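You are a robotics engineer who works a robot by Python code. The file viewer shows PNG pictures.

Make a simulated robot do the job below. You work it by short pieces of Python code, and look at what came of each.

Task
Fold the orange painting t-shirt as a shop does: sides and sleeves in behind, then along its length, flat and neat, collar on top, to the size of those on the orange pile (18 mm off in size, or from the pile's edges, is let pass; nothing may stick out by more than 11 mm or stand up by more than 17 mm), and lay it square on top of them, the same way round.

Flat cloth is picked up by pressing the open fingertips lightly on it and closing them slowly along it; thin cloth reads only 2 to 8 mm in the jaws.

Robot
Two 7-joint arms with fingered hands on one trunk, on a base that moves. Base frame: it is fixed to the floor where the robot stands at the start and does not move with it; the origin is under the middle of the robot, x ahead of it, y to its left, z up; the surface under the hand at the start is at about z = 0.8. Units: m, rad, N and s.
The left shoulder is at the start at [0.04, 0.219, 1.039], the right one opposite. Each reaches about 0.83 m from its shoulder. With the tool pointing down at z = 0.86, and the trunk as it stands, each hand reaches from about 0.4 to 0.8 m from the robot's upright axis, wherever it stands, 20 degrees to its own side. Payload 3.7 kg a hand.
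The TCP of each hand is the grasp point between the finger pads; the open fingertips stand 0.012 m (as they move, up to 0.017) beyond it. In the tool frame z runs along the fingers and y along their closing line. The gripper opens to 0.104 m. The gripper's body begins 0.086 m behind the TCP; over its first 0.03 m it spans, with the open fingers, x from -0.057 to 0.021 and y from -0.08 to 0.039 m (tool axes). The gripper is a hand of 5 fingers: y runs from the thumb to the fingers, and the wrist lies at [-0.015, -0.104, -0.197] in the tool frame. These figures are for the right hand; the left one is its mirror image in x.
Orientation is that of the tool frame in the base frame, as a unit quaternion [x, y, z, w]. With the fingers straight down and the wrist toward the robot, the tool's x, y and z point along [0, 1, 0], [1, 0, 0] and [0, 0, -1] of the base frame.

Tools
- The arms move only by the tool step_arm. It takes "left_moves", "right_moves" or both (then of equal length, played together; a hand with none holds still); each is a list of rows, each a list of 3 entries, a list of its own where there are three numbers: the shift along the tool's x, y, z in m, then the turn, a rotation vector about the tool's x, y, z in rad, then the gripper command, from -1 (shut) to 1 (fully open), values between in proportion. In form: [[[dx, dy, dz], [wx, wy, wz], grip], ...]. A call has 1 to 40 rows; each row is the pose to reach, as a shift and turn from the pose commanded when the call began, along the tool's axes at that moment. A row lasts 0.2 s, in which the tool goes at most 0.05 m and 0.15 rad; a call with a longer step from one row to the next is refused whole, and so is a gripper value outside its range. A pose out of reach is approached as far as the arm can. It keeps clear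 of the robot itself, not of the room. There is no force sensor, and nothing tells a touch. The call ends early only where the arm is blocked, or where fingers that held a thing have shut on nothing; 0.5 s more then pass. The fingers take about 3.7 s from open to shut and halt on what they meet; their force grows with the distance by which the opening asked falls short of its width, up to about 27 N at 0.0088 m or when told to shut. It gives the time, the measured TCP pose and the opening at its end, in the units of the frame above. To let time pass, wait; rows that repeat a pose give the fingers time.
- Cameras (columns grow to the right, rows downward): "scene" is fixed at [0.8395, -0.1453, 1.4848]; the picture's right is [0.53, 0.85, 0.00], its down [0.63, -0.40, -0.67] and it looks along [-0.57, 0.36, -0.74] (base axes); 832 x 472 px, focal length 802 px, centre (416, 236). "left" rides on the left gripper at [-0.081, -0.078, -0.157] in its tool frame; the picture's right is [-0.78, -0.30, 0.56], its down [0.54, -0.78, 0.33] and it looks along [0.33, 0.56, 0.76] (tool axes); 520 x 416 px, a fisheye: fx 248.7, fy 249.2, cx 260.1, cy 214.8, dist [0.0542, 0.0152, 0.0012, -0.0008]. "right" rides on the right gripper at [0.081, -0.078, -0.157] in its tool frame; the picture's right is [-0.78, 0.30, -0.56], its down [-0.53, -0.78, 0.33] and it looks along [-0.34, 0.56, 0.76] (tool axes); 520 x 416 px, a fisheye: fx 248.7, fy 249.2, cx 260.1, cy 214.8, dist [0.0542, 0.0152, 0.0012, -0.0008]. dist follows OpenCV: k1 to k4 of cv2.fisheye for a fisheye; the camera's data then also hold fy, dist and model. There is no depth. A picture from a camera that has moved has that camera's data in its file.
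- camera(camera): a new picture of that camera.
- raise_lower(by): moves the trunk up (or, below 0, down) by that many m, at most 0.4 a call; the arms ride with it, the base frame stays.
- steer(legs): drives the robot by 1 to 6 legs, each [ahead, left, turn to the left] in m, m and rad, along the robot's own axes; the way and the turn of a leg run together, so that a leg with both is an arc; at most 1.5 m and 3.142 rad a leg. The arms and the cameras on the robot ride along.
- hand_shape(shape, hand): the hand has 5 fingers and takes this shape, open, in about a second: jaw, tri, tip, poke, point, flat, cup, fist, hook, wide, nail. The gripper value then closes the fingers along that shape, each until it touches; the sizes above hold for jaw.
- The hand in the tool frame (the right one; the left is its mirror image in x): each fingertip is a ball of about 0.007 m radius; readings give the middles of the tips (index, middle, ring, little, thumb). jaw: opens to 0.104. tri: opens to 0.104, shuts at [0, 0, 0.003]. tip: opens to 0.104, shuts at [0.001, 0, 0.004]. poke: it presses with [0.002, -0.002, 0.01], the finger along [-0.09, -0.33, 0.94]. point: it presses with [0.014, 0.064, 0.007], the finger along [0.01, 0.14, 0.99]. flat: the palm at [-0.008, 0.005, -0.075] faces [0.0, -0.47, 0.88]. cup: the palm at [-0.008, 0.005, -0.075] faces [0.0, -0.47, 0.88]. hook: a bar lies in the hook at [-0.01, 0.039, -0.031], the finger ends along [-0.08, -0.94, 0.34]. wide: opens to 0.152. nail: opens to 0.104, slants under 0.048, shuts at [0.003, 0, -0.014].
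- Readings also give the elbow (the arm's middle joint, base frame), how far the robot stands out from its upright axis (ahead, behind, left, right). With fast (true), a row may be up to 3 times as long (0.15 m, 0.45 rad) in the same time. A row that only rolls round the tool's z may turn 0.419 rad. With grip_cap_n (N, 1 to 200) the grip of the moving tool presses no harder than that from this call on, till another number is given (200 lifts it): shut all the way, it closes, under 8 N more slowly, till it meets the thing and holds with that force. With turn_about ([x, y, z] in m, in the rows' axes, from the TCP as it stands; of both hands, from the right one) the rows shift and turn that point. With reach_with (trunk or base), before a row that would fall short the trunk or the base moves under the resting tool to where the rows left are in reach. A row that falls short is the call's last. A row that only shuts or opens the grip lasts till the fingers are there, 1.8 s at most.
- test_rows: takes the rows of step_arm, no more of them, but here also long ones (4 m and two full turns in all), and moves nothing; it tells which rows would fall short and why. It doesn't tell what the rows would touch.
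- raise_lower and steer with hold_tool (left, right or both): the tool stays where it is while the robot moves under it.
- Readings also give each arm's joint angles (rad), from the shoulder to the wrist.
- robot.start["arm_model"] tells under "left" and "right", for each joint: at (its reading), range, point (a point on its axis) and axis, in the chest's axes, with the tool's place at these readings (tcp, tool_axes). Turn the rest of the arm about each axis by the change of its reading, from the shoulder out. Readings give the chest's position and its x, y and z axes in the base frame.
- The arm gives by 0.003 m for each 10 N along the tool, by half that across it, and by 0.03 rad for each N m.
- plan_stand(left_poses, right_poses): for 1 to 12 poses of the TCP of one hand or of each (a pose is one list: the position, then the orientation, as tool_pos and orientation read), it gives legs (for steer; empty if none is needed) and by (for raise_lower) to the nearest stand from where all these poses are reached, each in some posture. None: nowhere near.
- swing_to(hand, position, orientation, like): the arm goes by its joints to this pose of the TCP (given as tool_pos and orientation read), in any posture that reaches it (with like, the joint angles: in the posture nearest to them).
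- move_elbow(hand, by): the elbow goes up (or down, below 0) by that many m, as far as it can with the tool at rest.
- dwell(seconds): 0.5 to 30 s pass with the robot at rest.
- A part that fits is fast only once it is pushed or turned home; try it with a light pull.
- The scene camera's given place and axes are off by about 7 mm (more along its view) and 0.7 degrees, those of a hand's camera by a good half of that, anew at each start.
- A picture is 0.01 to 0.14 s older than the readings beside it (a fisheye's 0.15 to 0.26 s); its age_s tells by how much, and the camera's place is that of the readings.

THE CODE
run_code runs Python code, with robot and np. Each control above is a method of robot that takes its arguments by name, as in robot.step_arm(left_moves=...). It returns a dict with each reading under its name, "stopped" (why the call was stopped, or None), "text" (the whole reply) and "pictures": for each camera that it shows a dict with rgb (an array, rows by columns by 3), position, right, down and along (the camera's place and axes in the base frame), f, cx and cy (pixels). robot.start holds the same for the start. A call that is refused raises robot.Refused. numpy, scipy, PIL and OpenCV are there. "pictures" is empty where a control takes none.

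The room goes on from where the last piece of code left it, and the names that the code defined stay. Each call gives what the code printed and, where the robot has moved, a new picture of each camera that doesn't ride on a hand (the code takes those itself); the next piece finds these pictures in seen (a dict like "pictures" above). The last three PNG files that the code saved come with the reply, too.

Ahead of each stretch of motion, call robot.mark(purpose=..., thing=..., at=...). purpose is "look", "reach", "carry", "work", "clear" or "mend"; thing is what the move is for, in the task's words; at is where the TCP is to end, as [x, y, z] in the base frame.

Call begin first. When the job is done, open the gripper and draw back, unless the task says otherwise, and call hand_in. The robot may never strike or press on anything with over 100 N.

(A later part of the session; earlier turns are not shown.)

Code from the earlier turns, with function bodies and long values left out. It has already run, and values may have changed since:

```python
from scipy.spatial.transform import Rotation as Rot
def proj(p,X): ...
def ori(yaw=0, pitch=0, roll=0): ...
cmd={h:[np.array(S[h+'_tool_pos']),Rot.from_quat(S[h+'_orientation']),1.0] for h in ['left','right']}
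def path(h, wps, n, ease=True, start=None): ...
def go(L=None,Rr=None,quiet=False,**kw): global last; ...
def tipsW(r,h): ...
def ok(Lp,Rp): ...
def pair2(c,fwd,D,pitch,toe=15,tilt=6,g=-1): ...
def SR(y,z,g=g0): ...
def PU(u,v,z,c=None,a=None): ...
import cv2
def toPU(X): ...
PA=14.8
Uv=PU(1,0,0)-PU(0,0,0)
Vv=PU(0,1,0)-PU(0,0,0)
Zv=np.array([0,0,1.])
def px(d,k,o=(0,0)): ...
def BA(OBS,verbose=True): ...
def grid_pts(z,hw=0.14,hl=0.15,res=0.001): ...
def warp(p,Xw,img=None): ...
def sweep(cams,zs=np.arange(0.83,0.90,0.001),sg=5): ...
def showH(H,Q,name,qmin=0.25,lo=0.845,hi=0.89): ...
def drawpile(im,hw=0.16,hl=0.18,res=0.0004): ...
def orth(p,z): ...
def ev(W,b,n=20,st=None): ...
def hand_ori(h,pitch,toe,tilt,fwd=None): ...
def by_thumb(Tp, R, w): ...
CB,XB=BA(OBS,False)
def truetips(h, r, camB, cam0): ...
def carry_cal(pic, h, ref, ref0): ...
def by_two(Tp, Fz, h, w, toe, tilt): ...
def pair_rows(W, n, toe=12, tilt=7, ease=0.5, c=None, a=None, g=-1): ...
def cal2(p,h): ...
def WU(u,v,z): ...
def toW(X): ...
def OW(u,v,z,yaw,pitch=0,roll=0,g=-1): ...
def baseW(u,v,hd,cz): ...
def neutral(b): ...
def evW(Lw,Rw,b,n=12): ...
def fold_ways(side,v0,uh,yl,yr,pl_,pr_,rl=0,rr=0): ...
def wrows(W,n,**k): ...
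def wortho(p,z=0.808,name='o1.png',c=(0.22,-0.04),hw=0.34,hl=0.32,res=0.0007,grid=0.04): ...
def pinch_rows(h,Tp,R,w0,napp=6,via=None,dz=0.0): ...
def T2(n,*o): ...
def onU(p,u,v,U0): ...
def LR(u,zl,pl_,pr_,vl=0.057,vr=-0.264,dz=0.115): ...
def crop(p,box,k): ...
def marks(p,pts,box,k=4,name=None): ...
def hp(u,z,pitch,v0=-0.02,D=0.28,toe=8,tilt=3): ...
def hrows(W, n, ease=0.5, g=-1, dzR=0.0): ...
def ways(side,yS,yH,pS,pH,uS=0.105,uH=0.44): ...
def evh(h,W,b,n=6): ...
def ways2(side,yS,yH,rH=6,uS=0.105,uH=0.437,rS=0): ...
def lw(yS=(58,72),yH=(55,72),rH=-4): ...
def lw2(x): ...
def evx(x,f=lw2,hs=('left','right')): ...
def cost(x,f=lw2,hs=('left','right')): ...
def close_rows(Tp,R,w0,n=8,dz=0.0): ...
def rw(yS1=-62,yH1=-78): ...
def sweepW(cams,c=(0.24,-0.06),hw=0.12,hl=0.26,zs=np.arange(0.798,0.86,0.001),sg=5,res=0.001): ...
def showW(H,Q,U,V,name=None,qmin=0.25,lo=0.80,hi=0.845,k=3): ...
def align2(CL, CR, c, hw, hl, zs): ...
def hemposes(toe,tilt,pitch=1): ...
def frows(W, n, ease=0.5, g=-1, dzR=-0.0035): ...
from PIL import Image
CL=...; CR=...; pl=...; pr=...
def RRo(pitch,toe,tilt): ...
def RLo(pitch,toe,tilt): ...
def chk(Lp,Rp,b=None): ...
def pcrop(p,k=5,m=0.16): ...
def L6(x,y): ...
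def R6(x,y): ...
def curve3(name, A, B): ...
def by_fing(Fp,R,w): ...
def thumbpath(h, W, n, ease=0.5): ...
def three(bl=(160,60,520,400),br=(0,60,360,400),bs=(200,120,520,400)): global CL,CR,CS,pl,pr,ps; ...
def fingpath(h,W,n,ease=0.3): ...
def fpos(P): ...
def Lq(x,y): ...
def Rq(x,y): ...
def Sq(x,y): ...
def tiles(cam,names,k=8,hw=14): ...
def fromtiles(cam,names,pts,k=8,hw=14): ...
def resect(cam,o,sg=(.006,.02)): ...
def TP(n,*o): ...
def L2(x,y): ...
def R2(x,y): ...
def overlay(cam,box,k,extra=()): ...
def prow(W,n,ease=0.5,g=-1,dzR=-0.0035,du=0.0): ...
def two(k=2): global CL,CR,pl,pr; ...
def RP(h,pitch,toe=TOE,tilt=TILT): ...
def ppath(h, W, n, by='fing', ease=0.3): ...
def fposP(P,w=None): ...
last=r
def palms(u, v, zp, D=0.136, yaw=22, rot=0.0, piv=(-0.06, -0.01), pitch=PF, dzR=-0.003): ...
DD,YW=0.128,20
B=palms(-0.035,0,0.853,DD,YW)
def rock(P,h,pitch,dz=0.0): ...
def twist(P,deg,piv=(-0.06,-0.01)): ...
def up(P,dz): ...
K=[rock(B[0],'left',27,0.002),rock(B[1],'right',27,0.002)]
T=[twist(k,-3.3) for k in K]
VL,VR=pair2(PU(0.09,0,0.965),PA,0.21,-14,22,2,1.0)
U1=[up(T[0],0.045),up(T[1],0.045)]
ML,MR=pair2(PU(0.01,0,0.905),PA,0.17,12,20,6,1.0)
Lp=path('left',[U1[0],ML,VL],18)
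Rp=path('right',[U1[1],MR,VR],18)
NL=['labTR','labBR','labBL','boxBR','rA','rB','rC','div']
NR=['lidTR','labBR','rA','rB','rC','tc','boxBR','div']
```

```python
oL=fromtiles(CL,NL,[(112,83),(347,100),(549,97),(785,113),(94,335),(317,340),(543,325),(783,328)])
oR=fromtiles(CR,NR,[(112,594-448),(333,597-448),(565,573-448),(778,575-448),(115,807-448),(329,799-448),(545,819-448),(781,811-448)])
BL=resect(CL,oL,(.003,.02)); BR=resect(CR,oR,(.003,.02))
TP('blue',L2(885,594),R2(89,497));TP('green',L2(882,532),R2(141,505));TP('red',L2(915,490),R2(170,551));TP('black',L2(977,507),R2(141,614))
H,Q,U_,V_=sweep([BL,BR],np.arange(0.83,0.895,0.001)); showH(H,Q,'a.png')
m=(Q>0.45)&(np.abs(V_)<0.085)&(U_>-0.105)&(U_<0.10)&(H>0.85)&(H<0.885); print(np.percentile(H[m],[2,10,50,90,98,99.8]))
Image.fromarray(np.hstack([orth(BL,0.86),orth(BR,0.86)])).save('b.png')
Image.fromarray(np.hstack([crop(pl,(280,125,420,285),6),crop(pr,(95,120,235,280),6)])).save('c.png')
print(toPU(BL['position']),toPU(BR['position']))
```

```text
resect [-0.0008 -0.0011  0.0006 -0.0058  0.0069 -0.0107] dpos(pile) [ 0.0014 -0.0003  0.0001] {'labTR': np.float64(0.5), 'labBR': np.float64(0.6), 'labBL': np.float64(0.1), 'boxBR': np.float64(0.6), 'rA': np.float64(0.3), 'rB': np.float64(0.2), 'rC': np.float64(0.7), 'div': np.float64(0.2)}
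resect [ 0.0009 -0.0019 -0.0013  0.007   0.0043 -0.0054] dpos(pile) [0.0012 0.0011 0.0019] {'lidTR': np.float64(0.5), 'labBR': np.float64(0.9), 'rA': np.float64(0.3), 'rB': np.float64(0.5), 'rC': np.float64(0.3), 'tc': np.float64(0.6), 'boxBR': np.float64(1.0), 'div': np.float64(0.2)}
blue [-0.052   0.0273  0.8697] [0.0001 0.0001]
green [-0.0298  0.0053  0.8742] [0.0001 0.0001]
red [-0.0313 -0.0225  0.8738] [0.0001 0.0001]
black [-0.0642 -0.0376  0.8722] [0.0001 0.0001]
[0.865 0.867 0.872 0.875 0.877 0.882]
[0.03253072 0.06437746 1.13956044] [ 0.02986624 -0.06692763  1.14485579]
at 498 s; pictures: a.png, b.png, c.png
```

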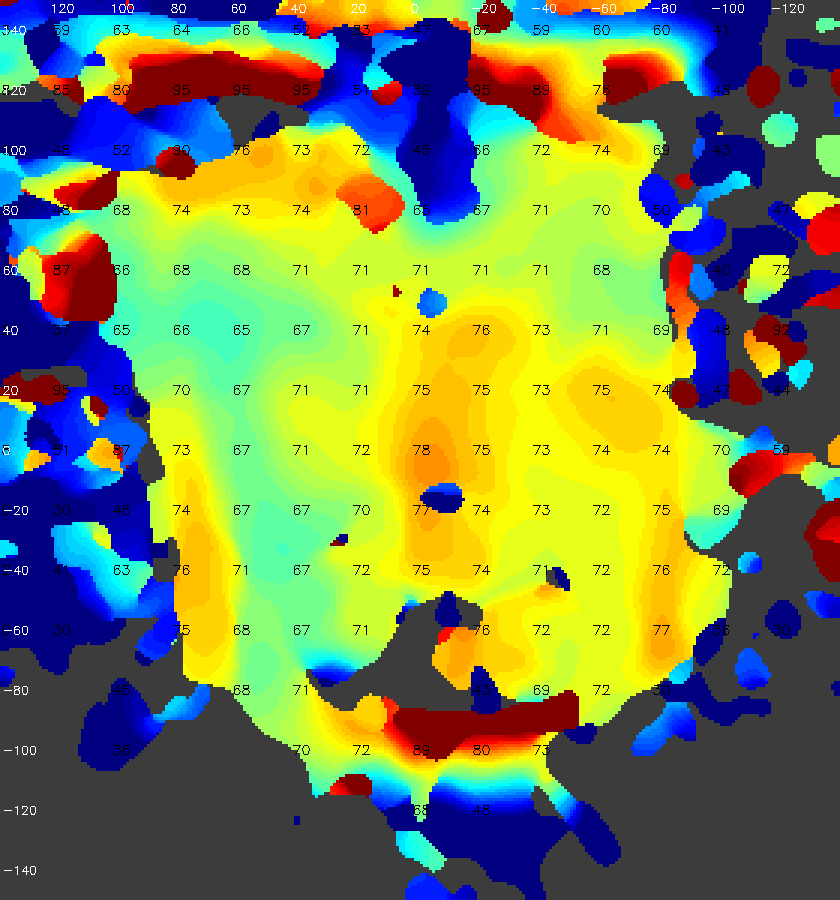

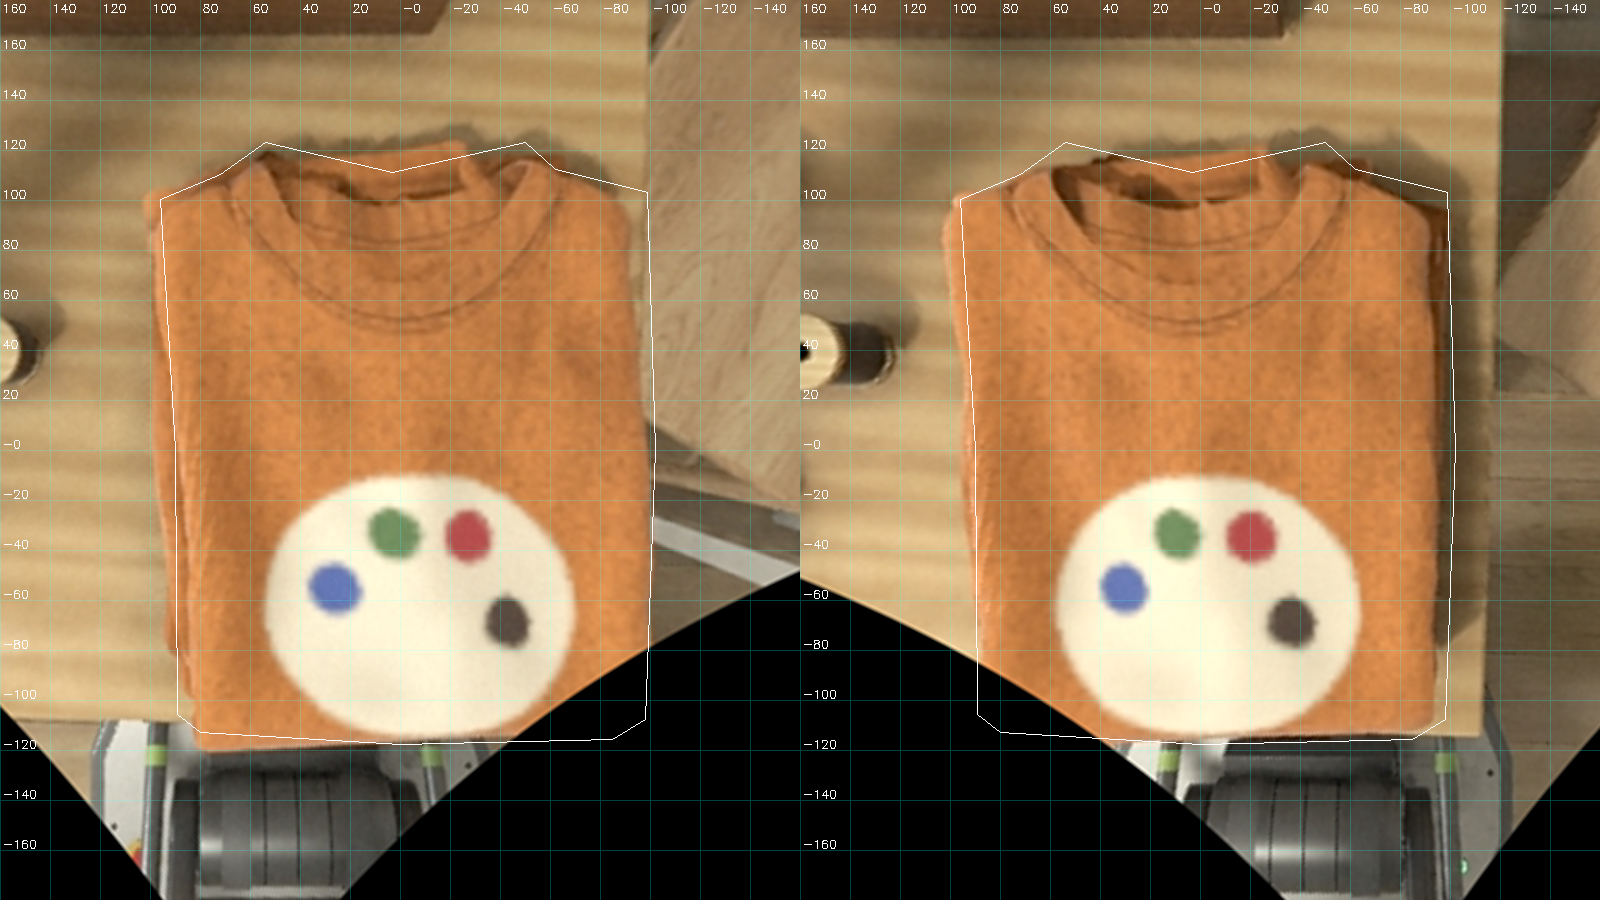

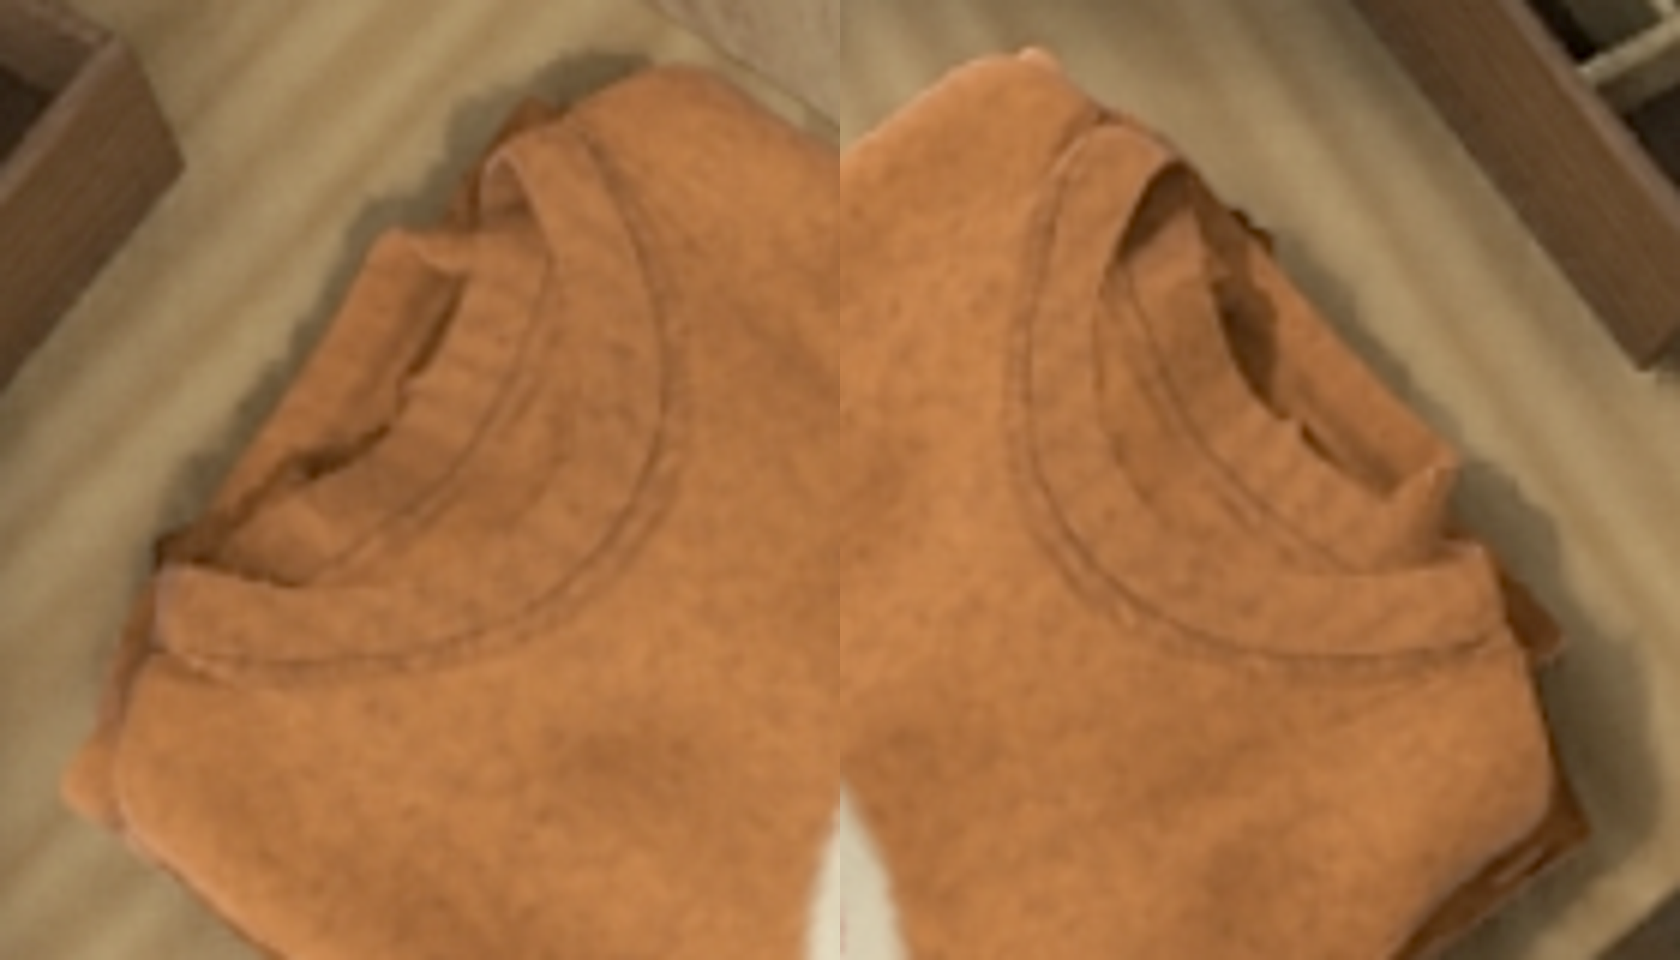

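```python
G1L,G1R=BL,BR; H2,Q2=H,Q
A0=palms(-0.03,-0.002,0.905,DD,YW); A=palms(-0.038,-0.002,0.888,DD,YW); B=palms(-0.038,-0.002,0.864,DD,YW); C=palms(-0.016,-0.002,0.864,DD,YW)
Lp=path('left',[ML,A0[0],A[0],B[0]],18); Rp=path('right',[MR,A0[1],A[1],B[1]],18)
Lp+=path('left',[C[0]],7,start=B[0]); Rp+=path('right',[C[1]],7,start=B[1])
print(chk(Lp,Rp)); print([round(min(toPU(p+R_.apply(t))[2] for t in last['left_fingertips']+[[-0.01,-0.04,-0.085]]),3) for p,R_,g in Lp])
robot.mark(purpose='work',thing='folded orange t-shirt: roll the top half forward over the hem',at=[float(x) for x in 0.5*(C[0][0]+C[1][0])])
if ok(Lp,Rp):
    r=go(Lp,Rp); two()
    for h in ('left','right'): print(h,np.round([toPU(x) for x in tipsW(r,h)],4).tolist())
```

```text
[0.    0.204 0.207 0.027 0.135]
[np.float64(0.957), np.float64(0.957), np.float64(0.957), np.float64(0.956), np.float64(0.955), np.float64(0.953), np.float64(0.95), np.float64(0.947), np.float64(0.943), np.float64(0.94), np.float64(0.936), np.float64(0.932), np.float64(0.915), np.float64(0.901), np.float64(0.888), np.float64(0.874), np.float64(0.862), np.float64(0.852), np.float64(0.852), np.float64(0.852), np.float64(0.852), np.float64(0.852), np.float64(0.852), np.float64(0.852), np.float64(0.852)]
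left [ 0.478  -0.5055  0.8002] err [ 0.0006  0.0002 -0.0003] [-0.002  0.003  0.001] w 0.096 elbow [0.1699, -0.2091, 0.9641]
right [ 0.5104 -0.6289  0.7972] err [ 0.0003  0.0005 -0.0003] [ 0.003 -0.002  0.001] w 0.096 elbow [0.399, -1.0271, 1.005]
t 504.2 stopped None chest [0.0219, -0.6895, 1.0456]
left [[0.0455, 0.0285, 0.8713], [0.063, 0.0442, 0.867], [0.0627, 0.0675, 0.8721], [0.0459, 0.0964, 0.8672], [-0.0067, 0.016, 0.8698]]
right [[0.0453, -0.031, 0.8679], [0.0641, -0.0482, 0.8711], [0.0619, -0.0726, 0.8689], [0.0461, -0.1018, 0.8674], [-0.008, -0.0201, 0.8655]]
at 504 s; pictures: scene, b.png, c.png
```

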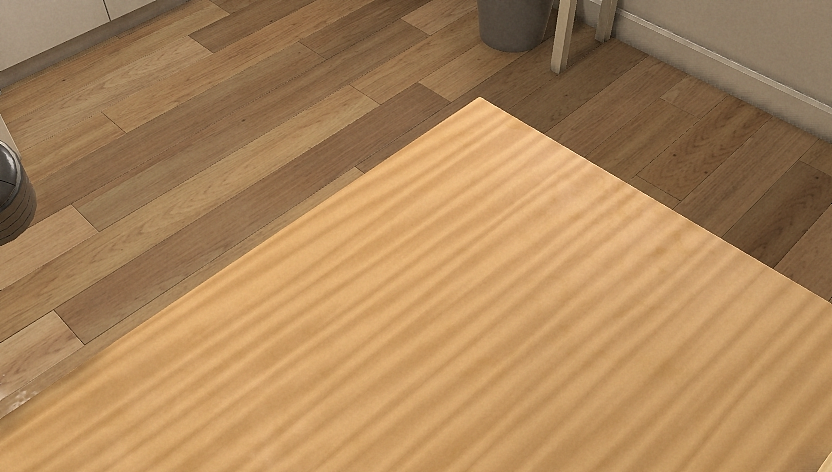

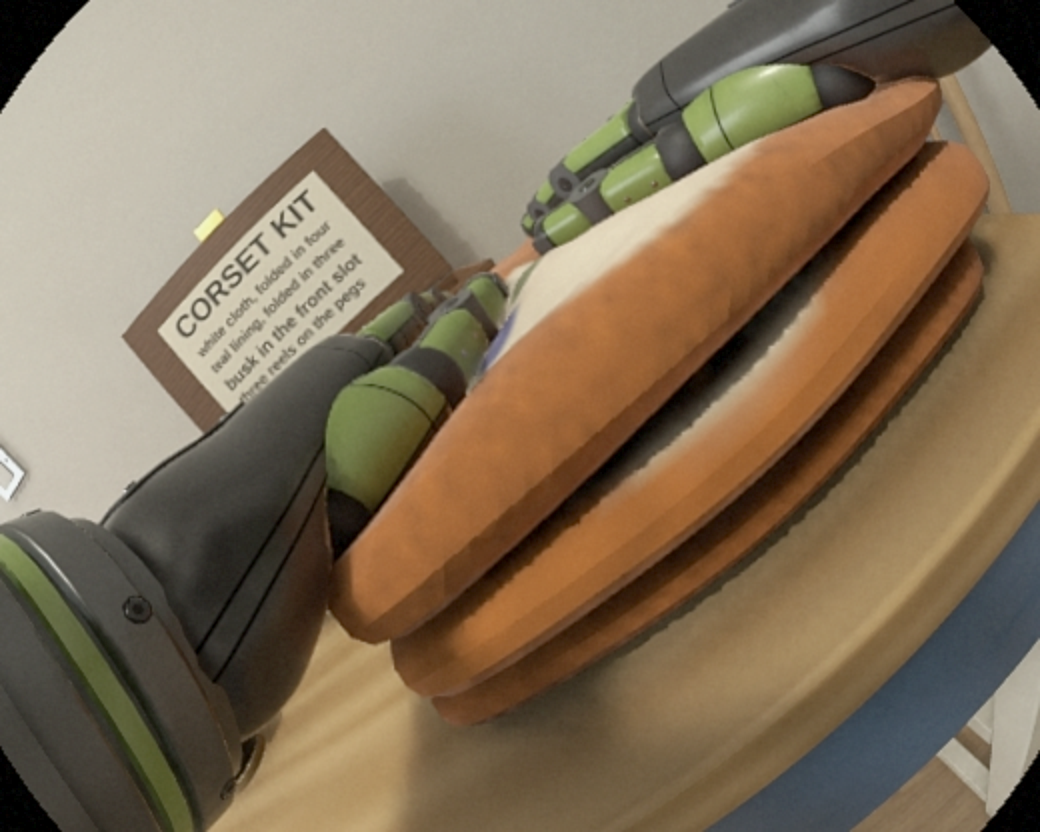

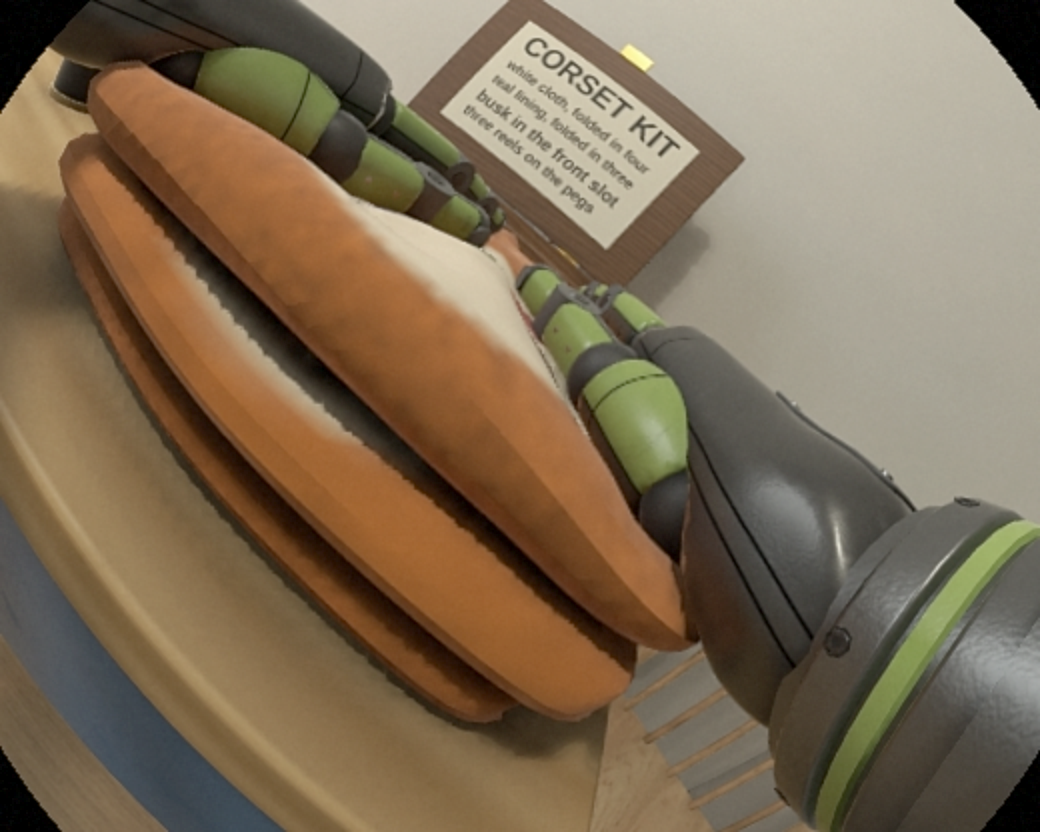

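```python
U1=[up(C[0],0.04),up(C[1],0.04)]
ML2,MR2=pair2(PU(0.025,0,0.91),PA,0.17,10,20,6,1.0)
Lp=path('left',[U1[0],ML2,VL],16); Rp=path('right',[U1[1],MR2,VR],16); print(chk(Lp,Rp))
robot.mark(purpose='look',thing='folded orange t-shirt on the pile: hem against the shoulders',at=[float(x) for x in PU(0.09,0,0.965)])
def track(cam,ref,names,hw=7):
    # landmarks found by matching patches of a reference picture from nearly the same pose
    o={}
    for n in names:
        q0=np.ravel(proj(ref,XB[n]))[:2]; q1=np.ravel(proj(cam,XB[n]))[:2]
        if min(q0.min(),q1.min())<hw+1 or max(q0[0],q1[0])>518-hw or max(q0[1],q1[1])>414-hw: continue
        g0=ref['rgb'].astype(np.float32).mean(2); g1=cam['rgb'].astype(np.float32).mean(2)
        a=cv2.resize(cv2.getRectSubPix(g0,(2*hw+1,)*2,tuple(map(float,q0))),None,fx=4,fy=4,interpolation=cv2.INTER_CUBIC)
        b_=cv2.resize(cv2.getRectSubPix(g1,(2*hw+15,)*2,tuple(map(float,q1))),None,fx=4,fy=4,interpolation=cv2.INTER_CUBIC)
        m=cv2.matchTemplate(b_,a,cv2.TM_CCOEFF_NORMED); _,v,_,loc=cv2.minMaxLoc(m)
        if v>0.85: o[n]=(q1[0]+loc[0]/4-7,q1[1]+loc[1]/4-7)
    return o
def dots(cam):
    im=cam['rgb'].astype(float); R_,G_,B_=im[...,0],im[...,1],im[...,2]; o={}
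    near=np.zeros(im.shape[:2],np.uint8); cv2.fillPoly(near,[proj(cam,np.array([PU(u,v,0.87) for u,v in ((-.095,-.06),(-.095,.05),(0.02,.05),(0.02,-.06))])).astype(np.int32)],1)
    for n,m in (('blue',(B_>R_+25)),('green',(G_>R_+10)&(G_>B_+10)),('red',(R_>G_+60)&(B_>G_-6)),('black',(im.max(2)<115)&(R_-B_<35)&(R_>=G_)&(R_>B_))):
        k,lab,st,ce=cv2.connectedComponentsWithStats((m&(near>0)).astype(np.uint8)); i=1+st[1:,4].argmax(); o[n]=ce[i]
    return o
def measure(refL,refR,z=0.86):
    global BL,BR,H,Q
    names=['labTR','labBR','labBL','lidTR','lidTL','labTL','boxBR','boxTR','rA','rB','rC','div','tc','foot']
    BL=resect(CL,track(CL,refL,names),(.003,.02)); BR=resect(CR,track(CR,refR,names),(.003,.02))
    a,b_=dots(BL),dots(BR)
    for n in a: TP(n,(BL,*a[n]),(BR,*b_[n]))
    H,Q,_,_=sweep([BL,BR],np.arange(0.83,0.895,0.001)); showH(H,Q,'a.png')
    m=(Q>0.45)&(np.abs(V_)<0.085)&(U_>-0.09)&(U_<0.10)&(H>0.85)&(H<0.89); print(np.percentile(H[m],[2,10,50,90,98,99.8]))
    Image.fromarray(np.hstack([orth(BL,z),orth(BR,z)])).save('b.png')
if ok(Lp,Rp):
    r=go(Lp,Rp); two(); measure(G1L,G1R)
    Image.fromarray(np.hstack([crop(pl,(270,115,410,275),6),crop(pr,(105,110,245,270),6)])).save('c.png')
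```

```text
[0.    0.255 0.257 0.027 0.157]
left [ 0.5694 -0.4369  0.9643] err [ 0.0005  0.0001 -0.0007] [ 0.    -0.     0.001] w 0.096 elbow [0.2501, -0.2758, 1.1089]
right [ 0.6229 -0.6395  0.9646] err [ 0.0004  0.0005 -0.0004] [-0.001  0.005 -0.005] w 0.096 elbow [0.412, -0.937, 1.1448]
t 508.1 stopped None chest [0.0233, -0.6891, 1.0445]
resect [-0.0025 -0.0012  0.0001 -0.0069  0.0071 -0.0111] dpos(pile) [0.0024 0.0007 0.0012] {'labTR': np.float64(0.2), 'labBR': np.float64(0.1), 'labBL': np.float64(0.2), 'boxBR': np.float64(0.2), 'boxTR': np.float64(0.2), 'rA': np.float64(0.4), 'rB': np.float64(0.2), 'rC': np.float64(0.1), 'div': np.float64(0.3), 'foot': np.float64(3.7)}
resect [ 0.0013 -0.0028 -0.0012  0.0043  0.0034 -0.0061] dpos(pile) [0.002  0.0015 0.0022] {'labBR': np.float64(0.0), 'boxBR': np.float64(0.2), 'boxTR': np.float64(0.3), 'rB': np.float64(0.1), 'rC': np.float64(0.1), 'div': np.float64(0.4), 'tc': np.float64(0.3), 'foot': np.float64(1.1)}
blue [-0.0487  0.0268  0.8711] [0.0001 0.0001]
green [-0.0266  0.0052  0.8762] [0.0002 0.0002]
red [-0.0284 -0.0227  0.8748] [0.0001 0.0001]
black [-0.061  -0.0381  0.8744] [0. 0.]
[0.866 0.868 0.873 0.877 0.879 0.883]
at 508 s; pictures: scene, a.png, b.png, c.png
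```

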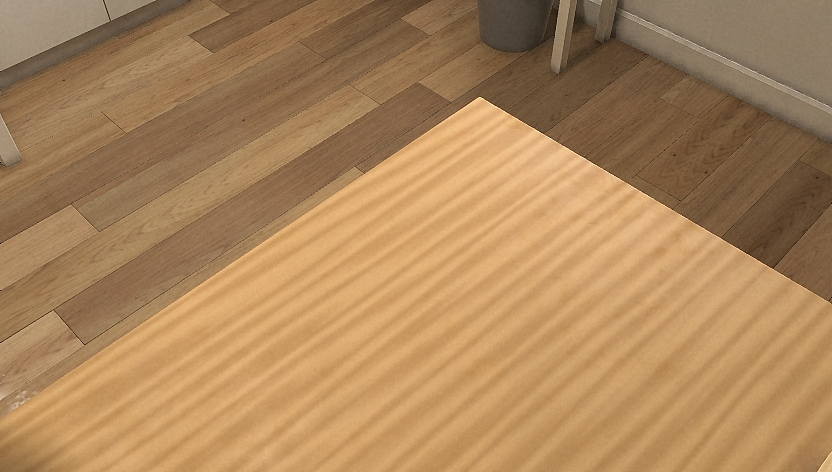

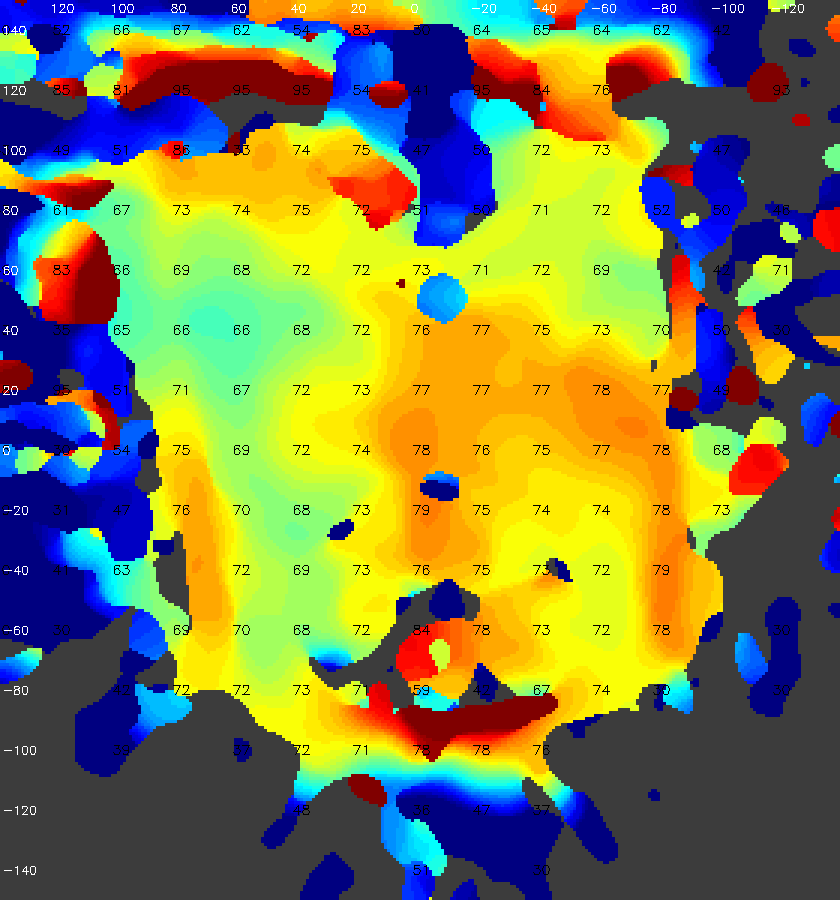

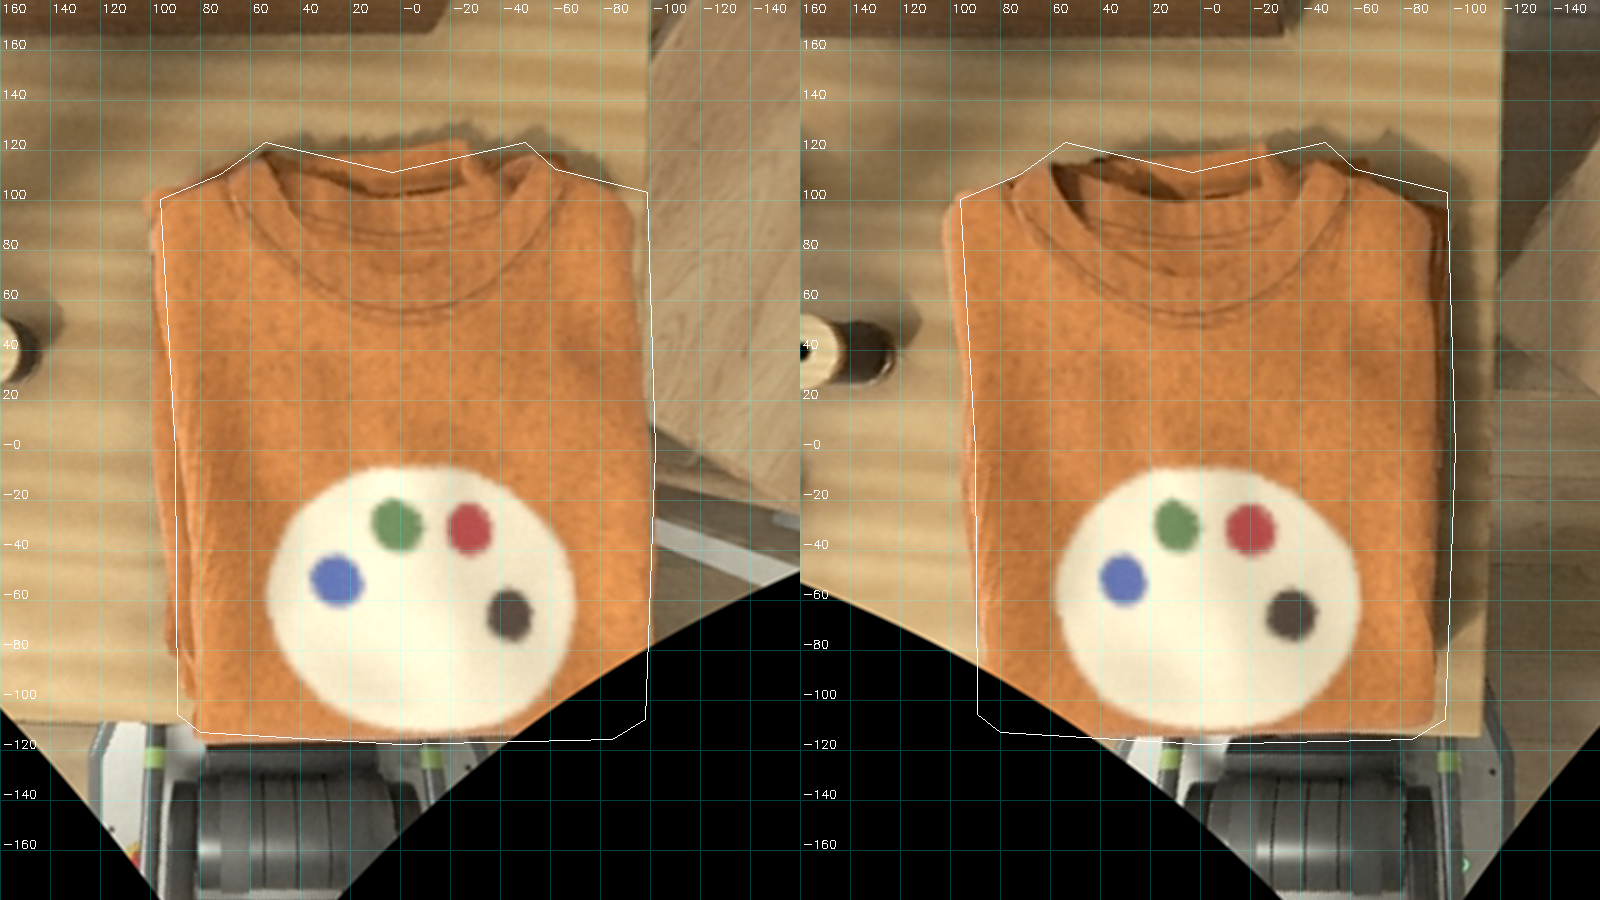

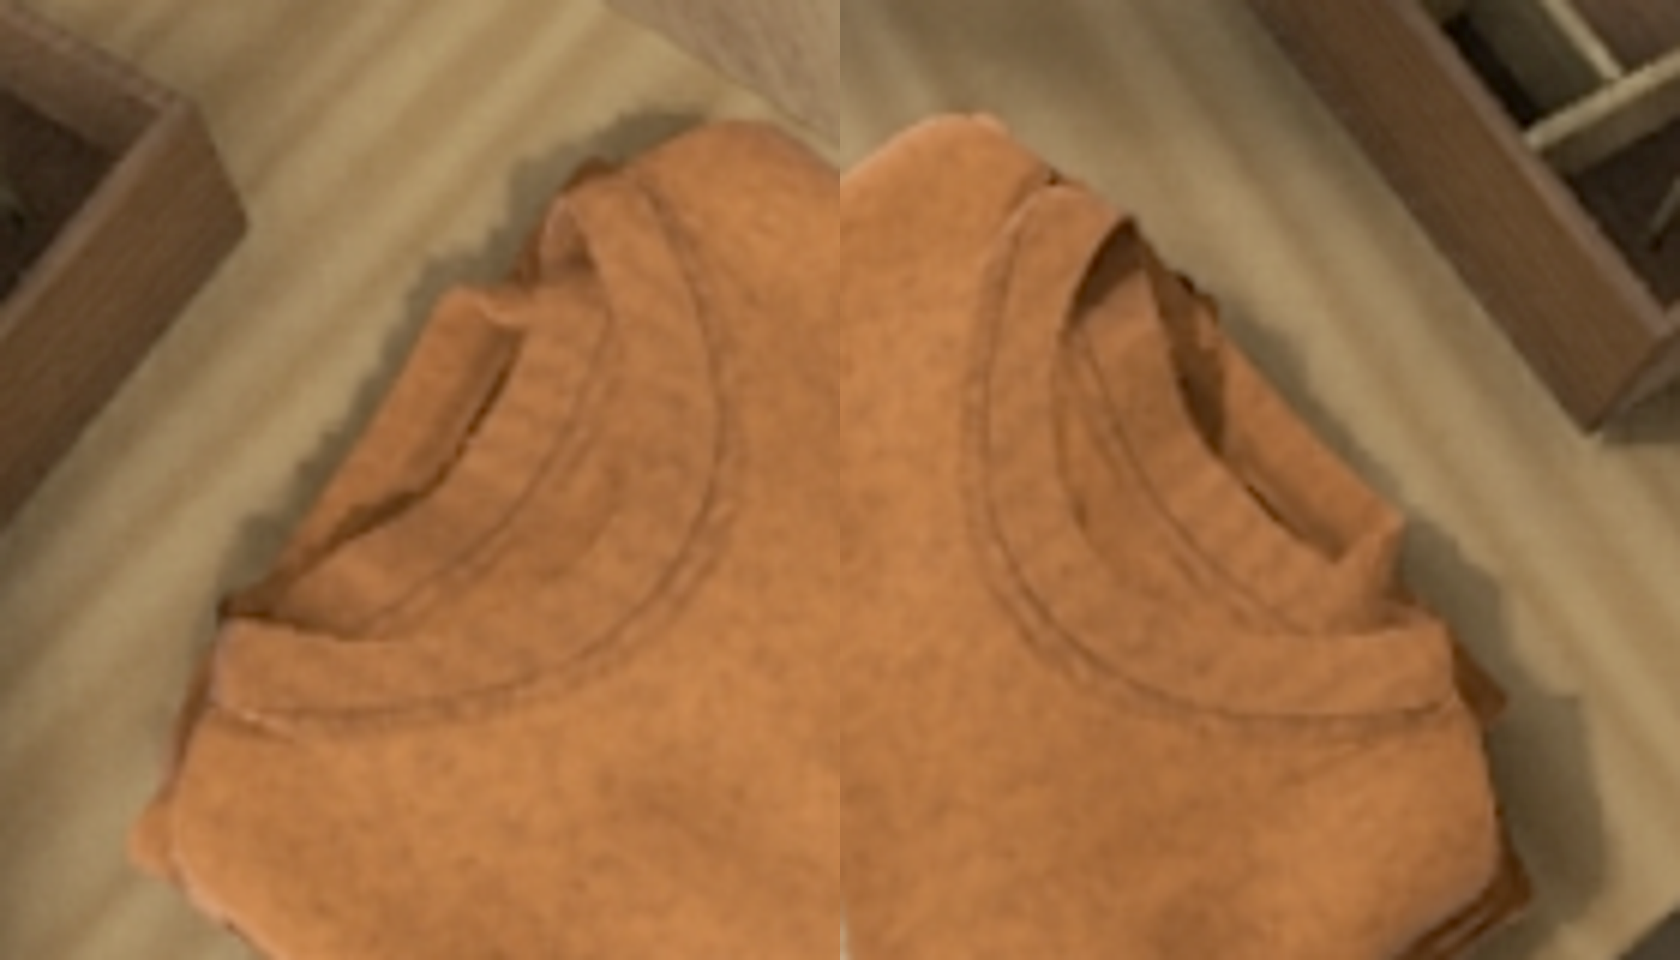

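```python
G2L,G2R=BL,BR
def Lz(x,y): return (BL,270+(x+.5)/6-.5,115+(y+.5)/6-.5)
def Rz(x,y): return (BR,105+(x-840+.5)/6-.5,110+(y+.5)/6-.5)
TP('B corner',Lz(450,293),Rz(1400,518))
TP('B/back junction',Lz(525,325),Rz(1340,562))
TP('tipR',Lz(560,203),Rz(1445,625))
TP('neckR',Lz(625,178),Rz(1453,700))
TP('hemR corner',Lz(597,160),Rz(1505,705))
TP('tipL',Lz(228,622),Rz(1133,218))
TP('neckL',Lz(210,708),Rz(1050,183))
TP('hemL corner',Lz(130,843),Rz(990,117))
TP('shoulderL',Lz(175,860),Rz(965,118))
TP('shoulderR',Lz(730,122),Rz(1495,860))
TP('dark tip L',Lz(220,608),Rz(1190,275))
# finer height map at the far end
def orth2(c,z,u0=0.05,u1=0.145,hw=0.115,res=0.00025):
    us=np.arange(u1,u0,-res); vs=np.arange(hw,-hw,-res); V,U=np.meshgrid(vs,us)
    im=warp(c,PU(0,0,z)+U[...,None]*Uv+V[...,None]*Vv); im=np.clip((im/255.)**0.8*1.15*255,0,255).astype(np.uint8)
    for x in np.arange(0.06,u1,0.02): y=int((u1-x)/res); cv2.line(im,(0,y),(25,y),(0,255,255),1); cv2.putText(im,'%d'%round(x*1000),(28,y+4),0,0.45,(255,255,255),1)
    for y in np.arange(-0.1,0.11,0.02): x=int((hw-y)/res); cv2.line(im,(x,0),(x,10),(0,255,255),1); cv2.putText(im,'%d'%round(y*1000),(x-12,24),0,0.45,(255,255,255),1)
    return im
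Image.fromarray(np.vstack([np.hstack([orth2(BL,z),orth2(BR,z)]) for z in (0.845,0.87)])).save('a.png')
```

```text
B corner [ 0.1234 -0.0245  0.8583] [0.0007 0.0007]
B/back junction [ 0.1058 -0.0257  0.8646] [0.0003 0.0003]
tipR [ 0.1131 -0.0482  0.8715] [0.0006 0.0006]
neckR [ 0.1058 -0.0603  0.8708] [0.0009 0.0009]
hemR corner [ 0.117  -0.0671  0.8565] [0.0006 0.0006]
tipL [0.1134 0.0557 0.8677] [0.0006 0.0006]
neckL [0.1037 0.0702 0.8708] [0.0013 0.0013]
hemL corner [0.1051 0.1014 0.8504] [0.0001 0.0001]
shoulderL [0.0952 0.0964 0.8636] [0.0022 0.0022]
shoulderR [ 0.0971 -0.0894  0.8585] [0.0024 0.0024]
dark tip L [0.1275 0.0531 0.8306] [0.0008 0.0008]
at 508 s; pictures: a.png
```

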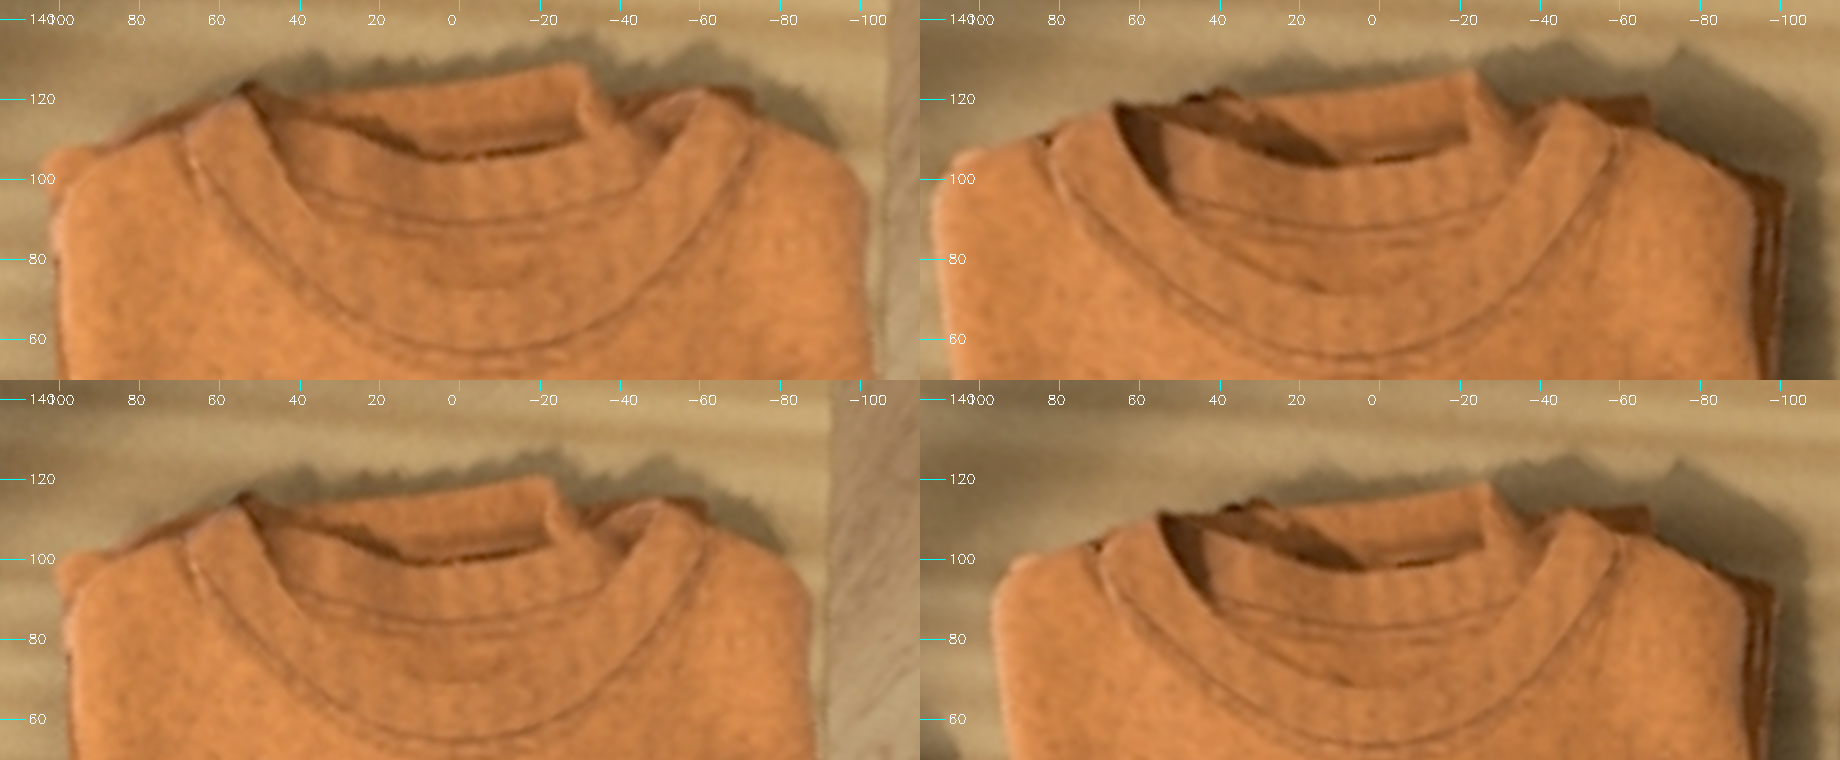

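```python
robot.mark(purpose='work',thing='folded orange t-shirt: draw the shoulders forward over the hem',at=[float(x) for x in PU(0.035,0,0.865)])
r=robot.hand_shape(shape='jaw',hand='left'); r=robot.hand_shape(shape='jaw',hand='right'); last=r
out={}
for h,v,z in (('left',0.060,0.8575),('right',-0.056,0.8545)):
    cmd[h][2]=1.0
    a=by_fing(PU(0.052,v,z+0.035),RP(h,-20,14,11),0.066); b_=by_fing(PU(0.052,v,z),RP(h,-20,14,11),0.06); c=by_fing(PU(0.064,v,z),RP(h,-20,14,11),0.06)
    out[h]=path(h,[a,b_],12)+path(h,[c],4,start=b_)
Lp,Rp=out['left'],out['right']; print(chk(Lp,Rp))
if ok(Lp,Rp):
    r=go(Lp,Rp); two()
    for h in ('left','right'): print(h,np.round([toPU(x) for x in tipsW(r,h)],4).tolist())
```

```text
[0.    0.656 0.74  0.028 0.249]
left [ 0.5203 -0.487   0.8744] err [-0.0001 -0.0007  0.0024] [-0.009  0.002  0.007] w 0.0587 elbow [0.2338, -0.2489, 1.068]
right [ 0.5546 -0.6172  0.8701] err [-0.0004 -0.      0.0011] [-0.    -0.001 -0.001] w 0.0597 elbow [0.4171, -0.96, 1.1129]
t 514.0 stopped None chest [0.0211, -0.6898, 1.0446]
left [[0.0623, 0.0539, 0.8611], [0.0635, 0.071, 0.859], [0.0698, 0.087, 0.8573], [0.0774, 0.1022, 0.864], [-0.0063, 0.0781, 0.8824]]
right [[0.0619, -0.0506, 0.8585], [0.0641, -0.0667, 0.8532], [0.0683, -0.0826, 0.8521], [0.0766, -0.0998, 0.8582], [-0.006, -0.0746, 0.878]]
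at 514 s; pictures: scene, b.png, c.png
```

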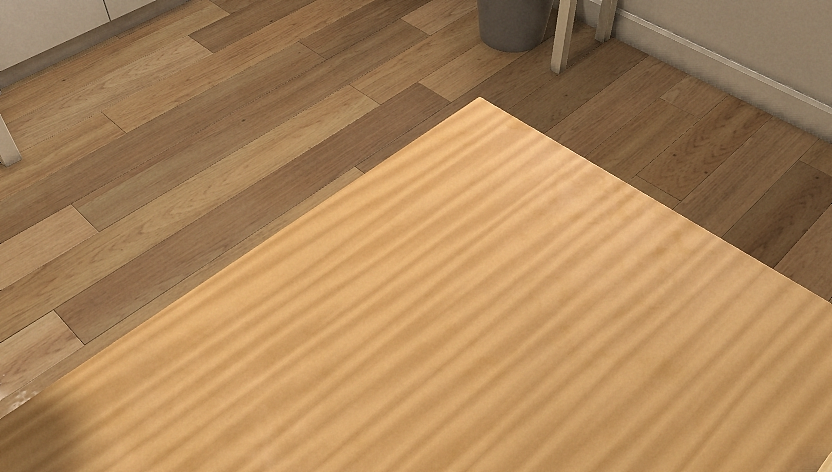

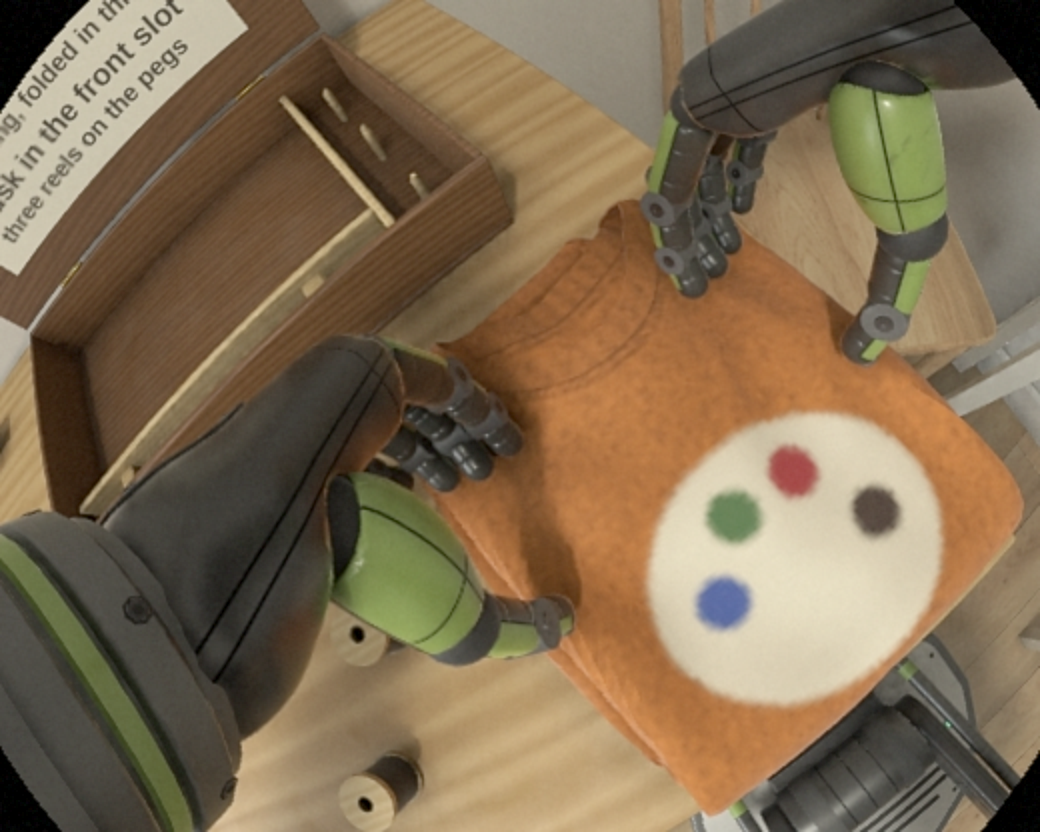

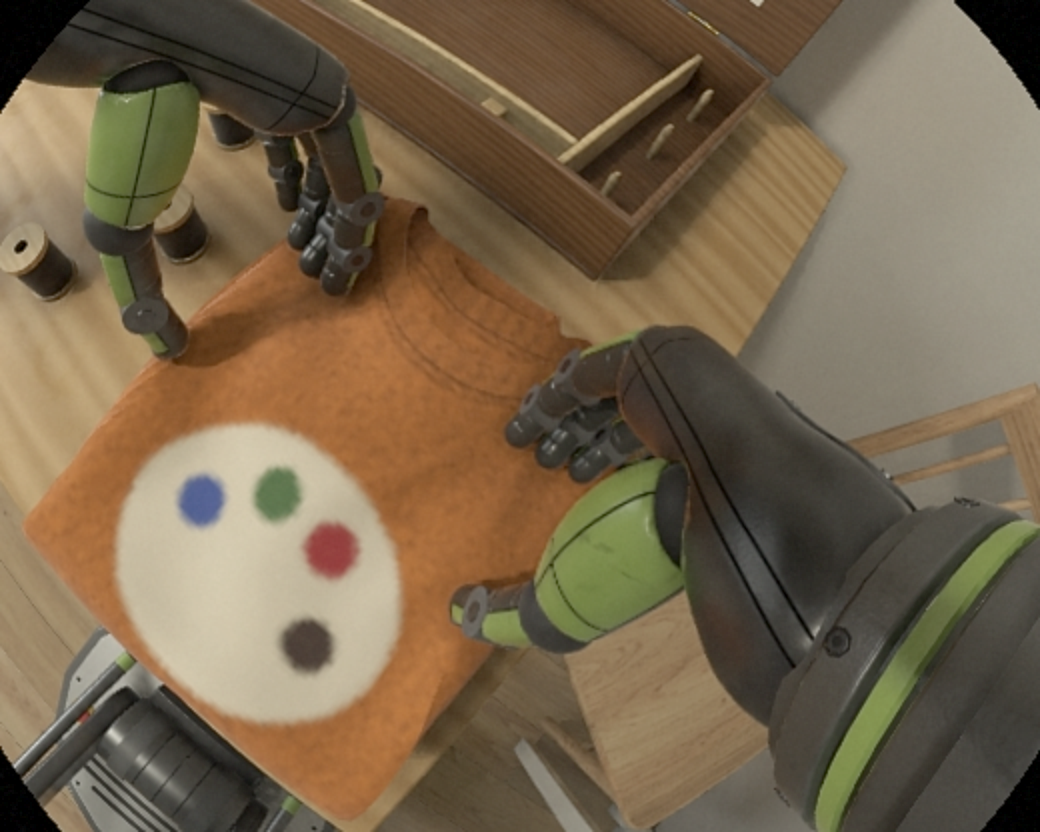

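```python
NL=['boxBR','boxTR','div','labBR','labBL','rA','rB','peg2']; NR=['boxBR','boxTR','div','rA','peg1','peg2','peg3','tc']
Image.fromarray(np.vstack([tiles(CL,NL),tiles(CR,NR)])).save('b.png')
Image.fromarray(np.hstack([crop(pl,(205,80,345,220),6),crop(pr,(175,85,315,225),6)])).save('c.png')
```

```text
at 514 s; pictures: b.png, c.png
```

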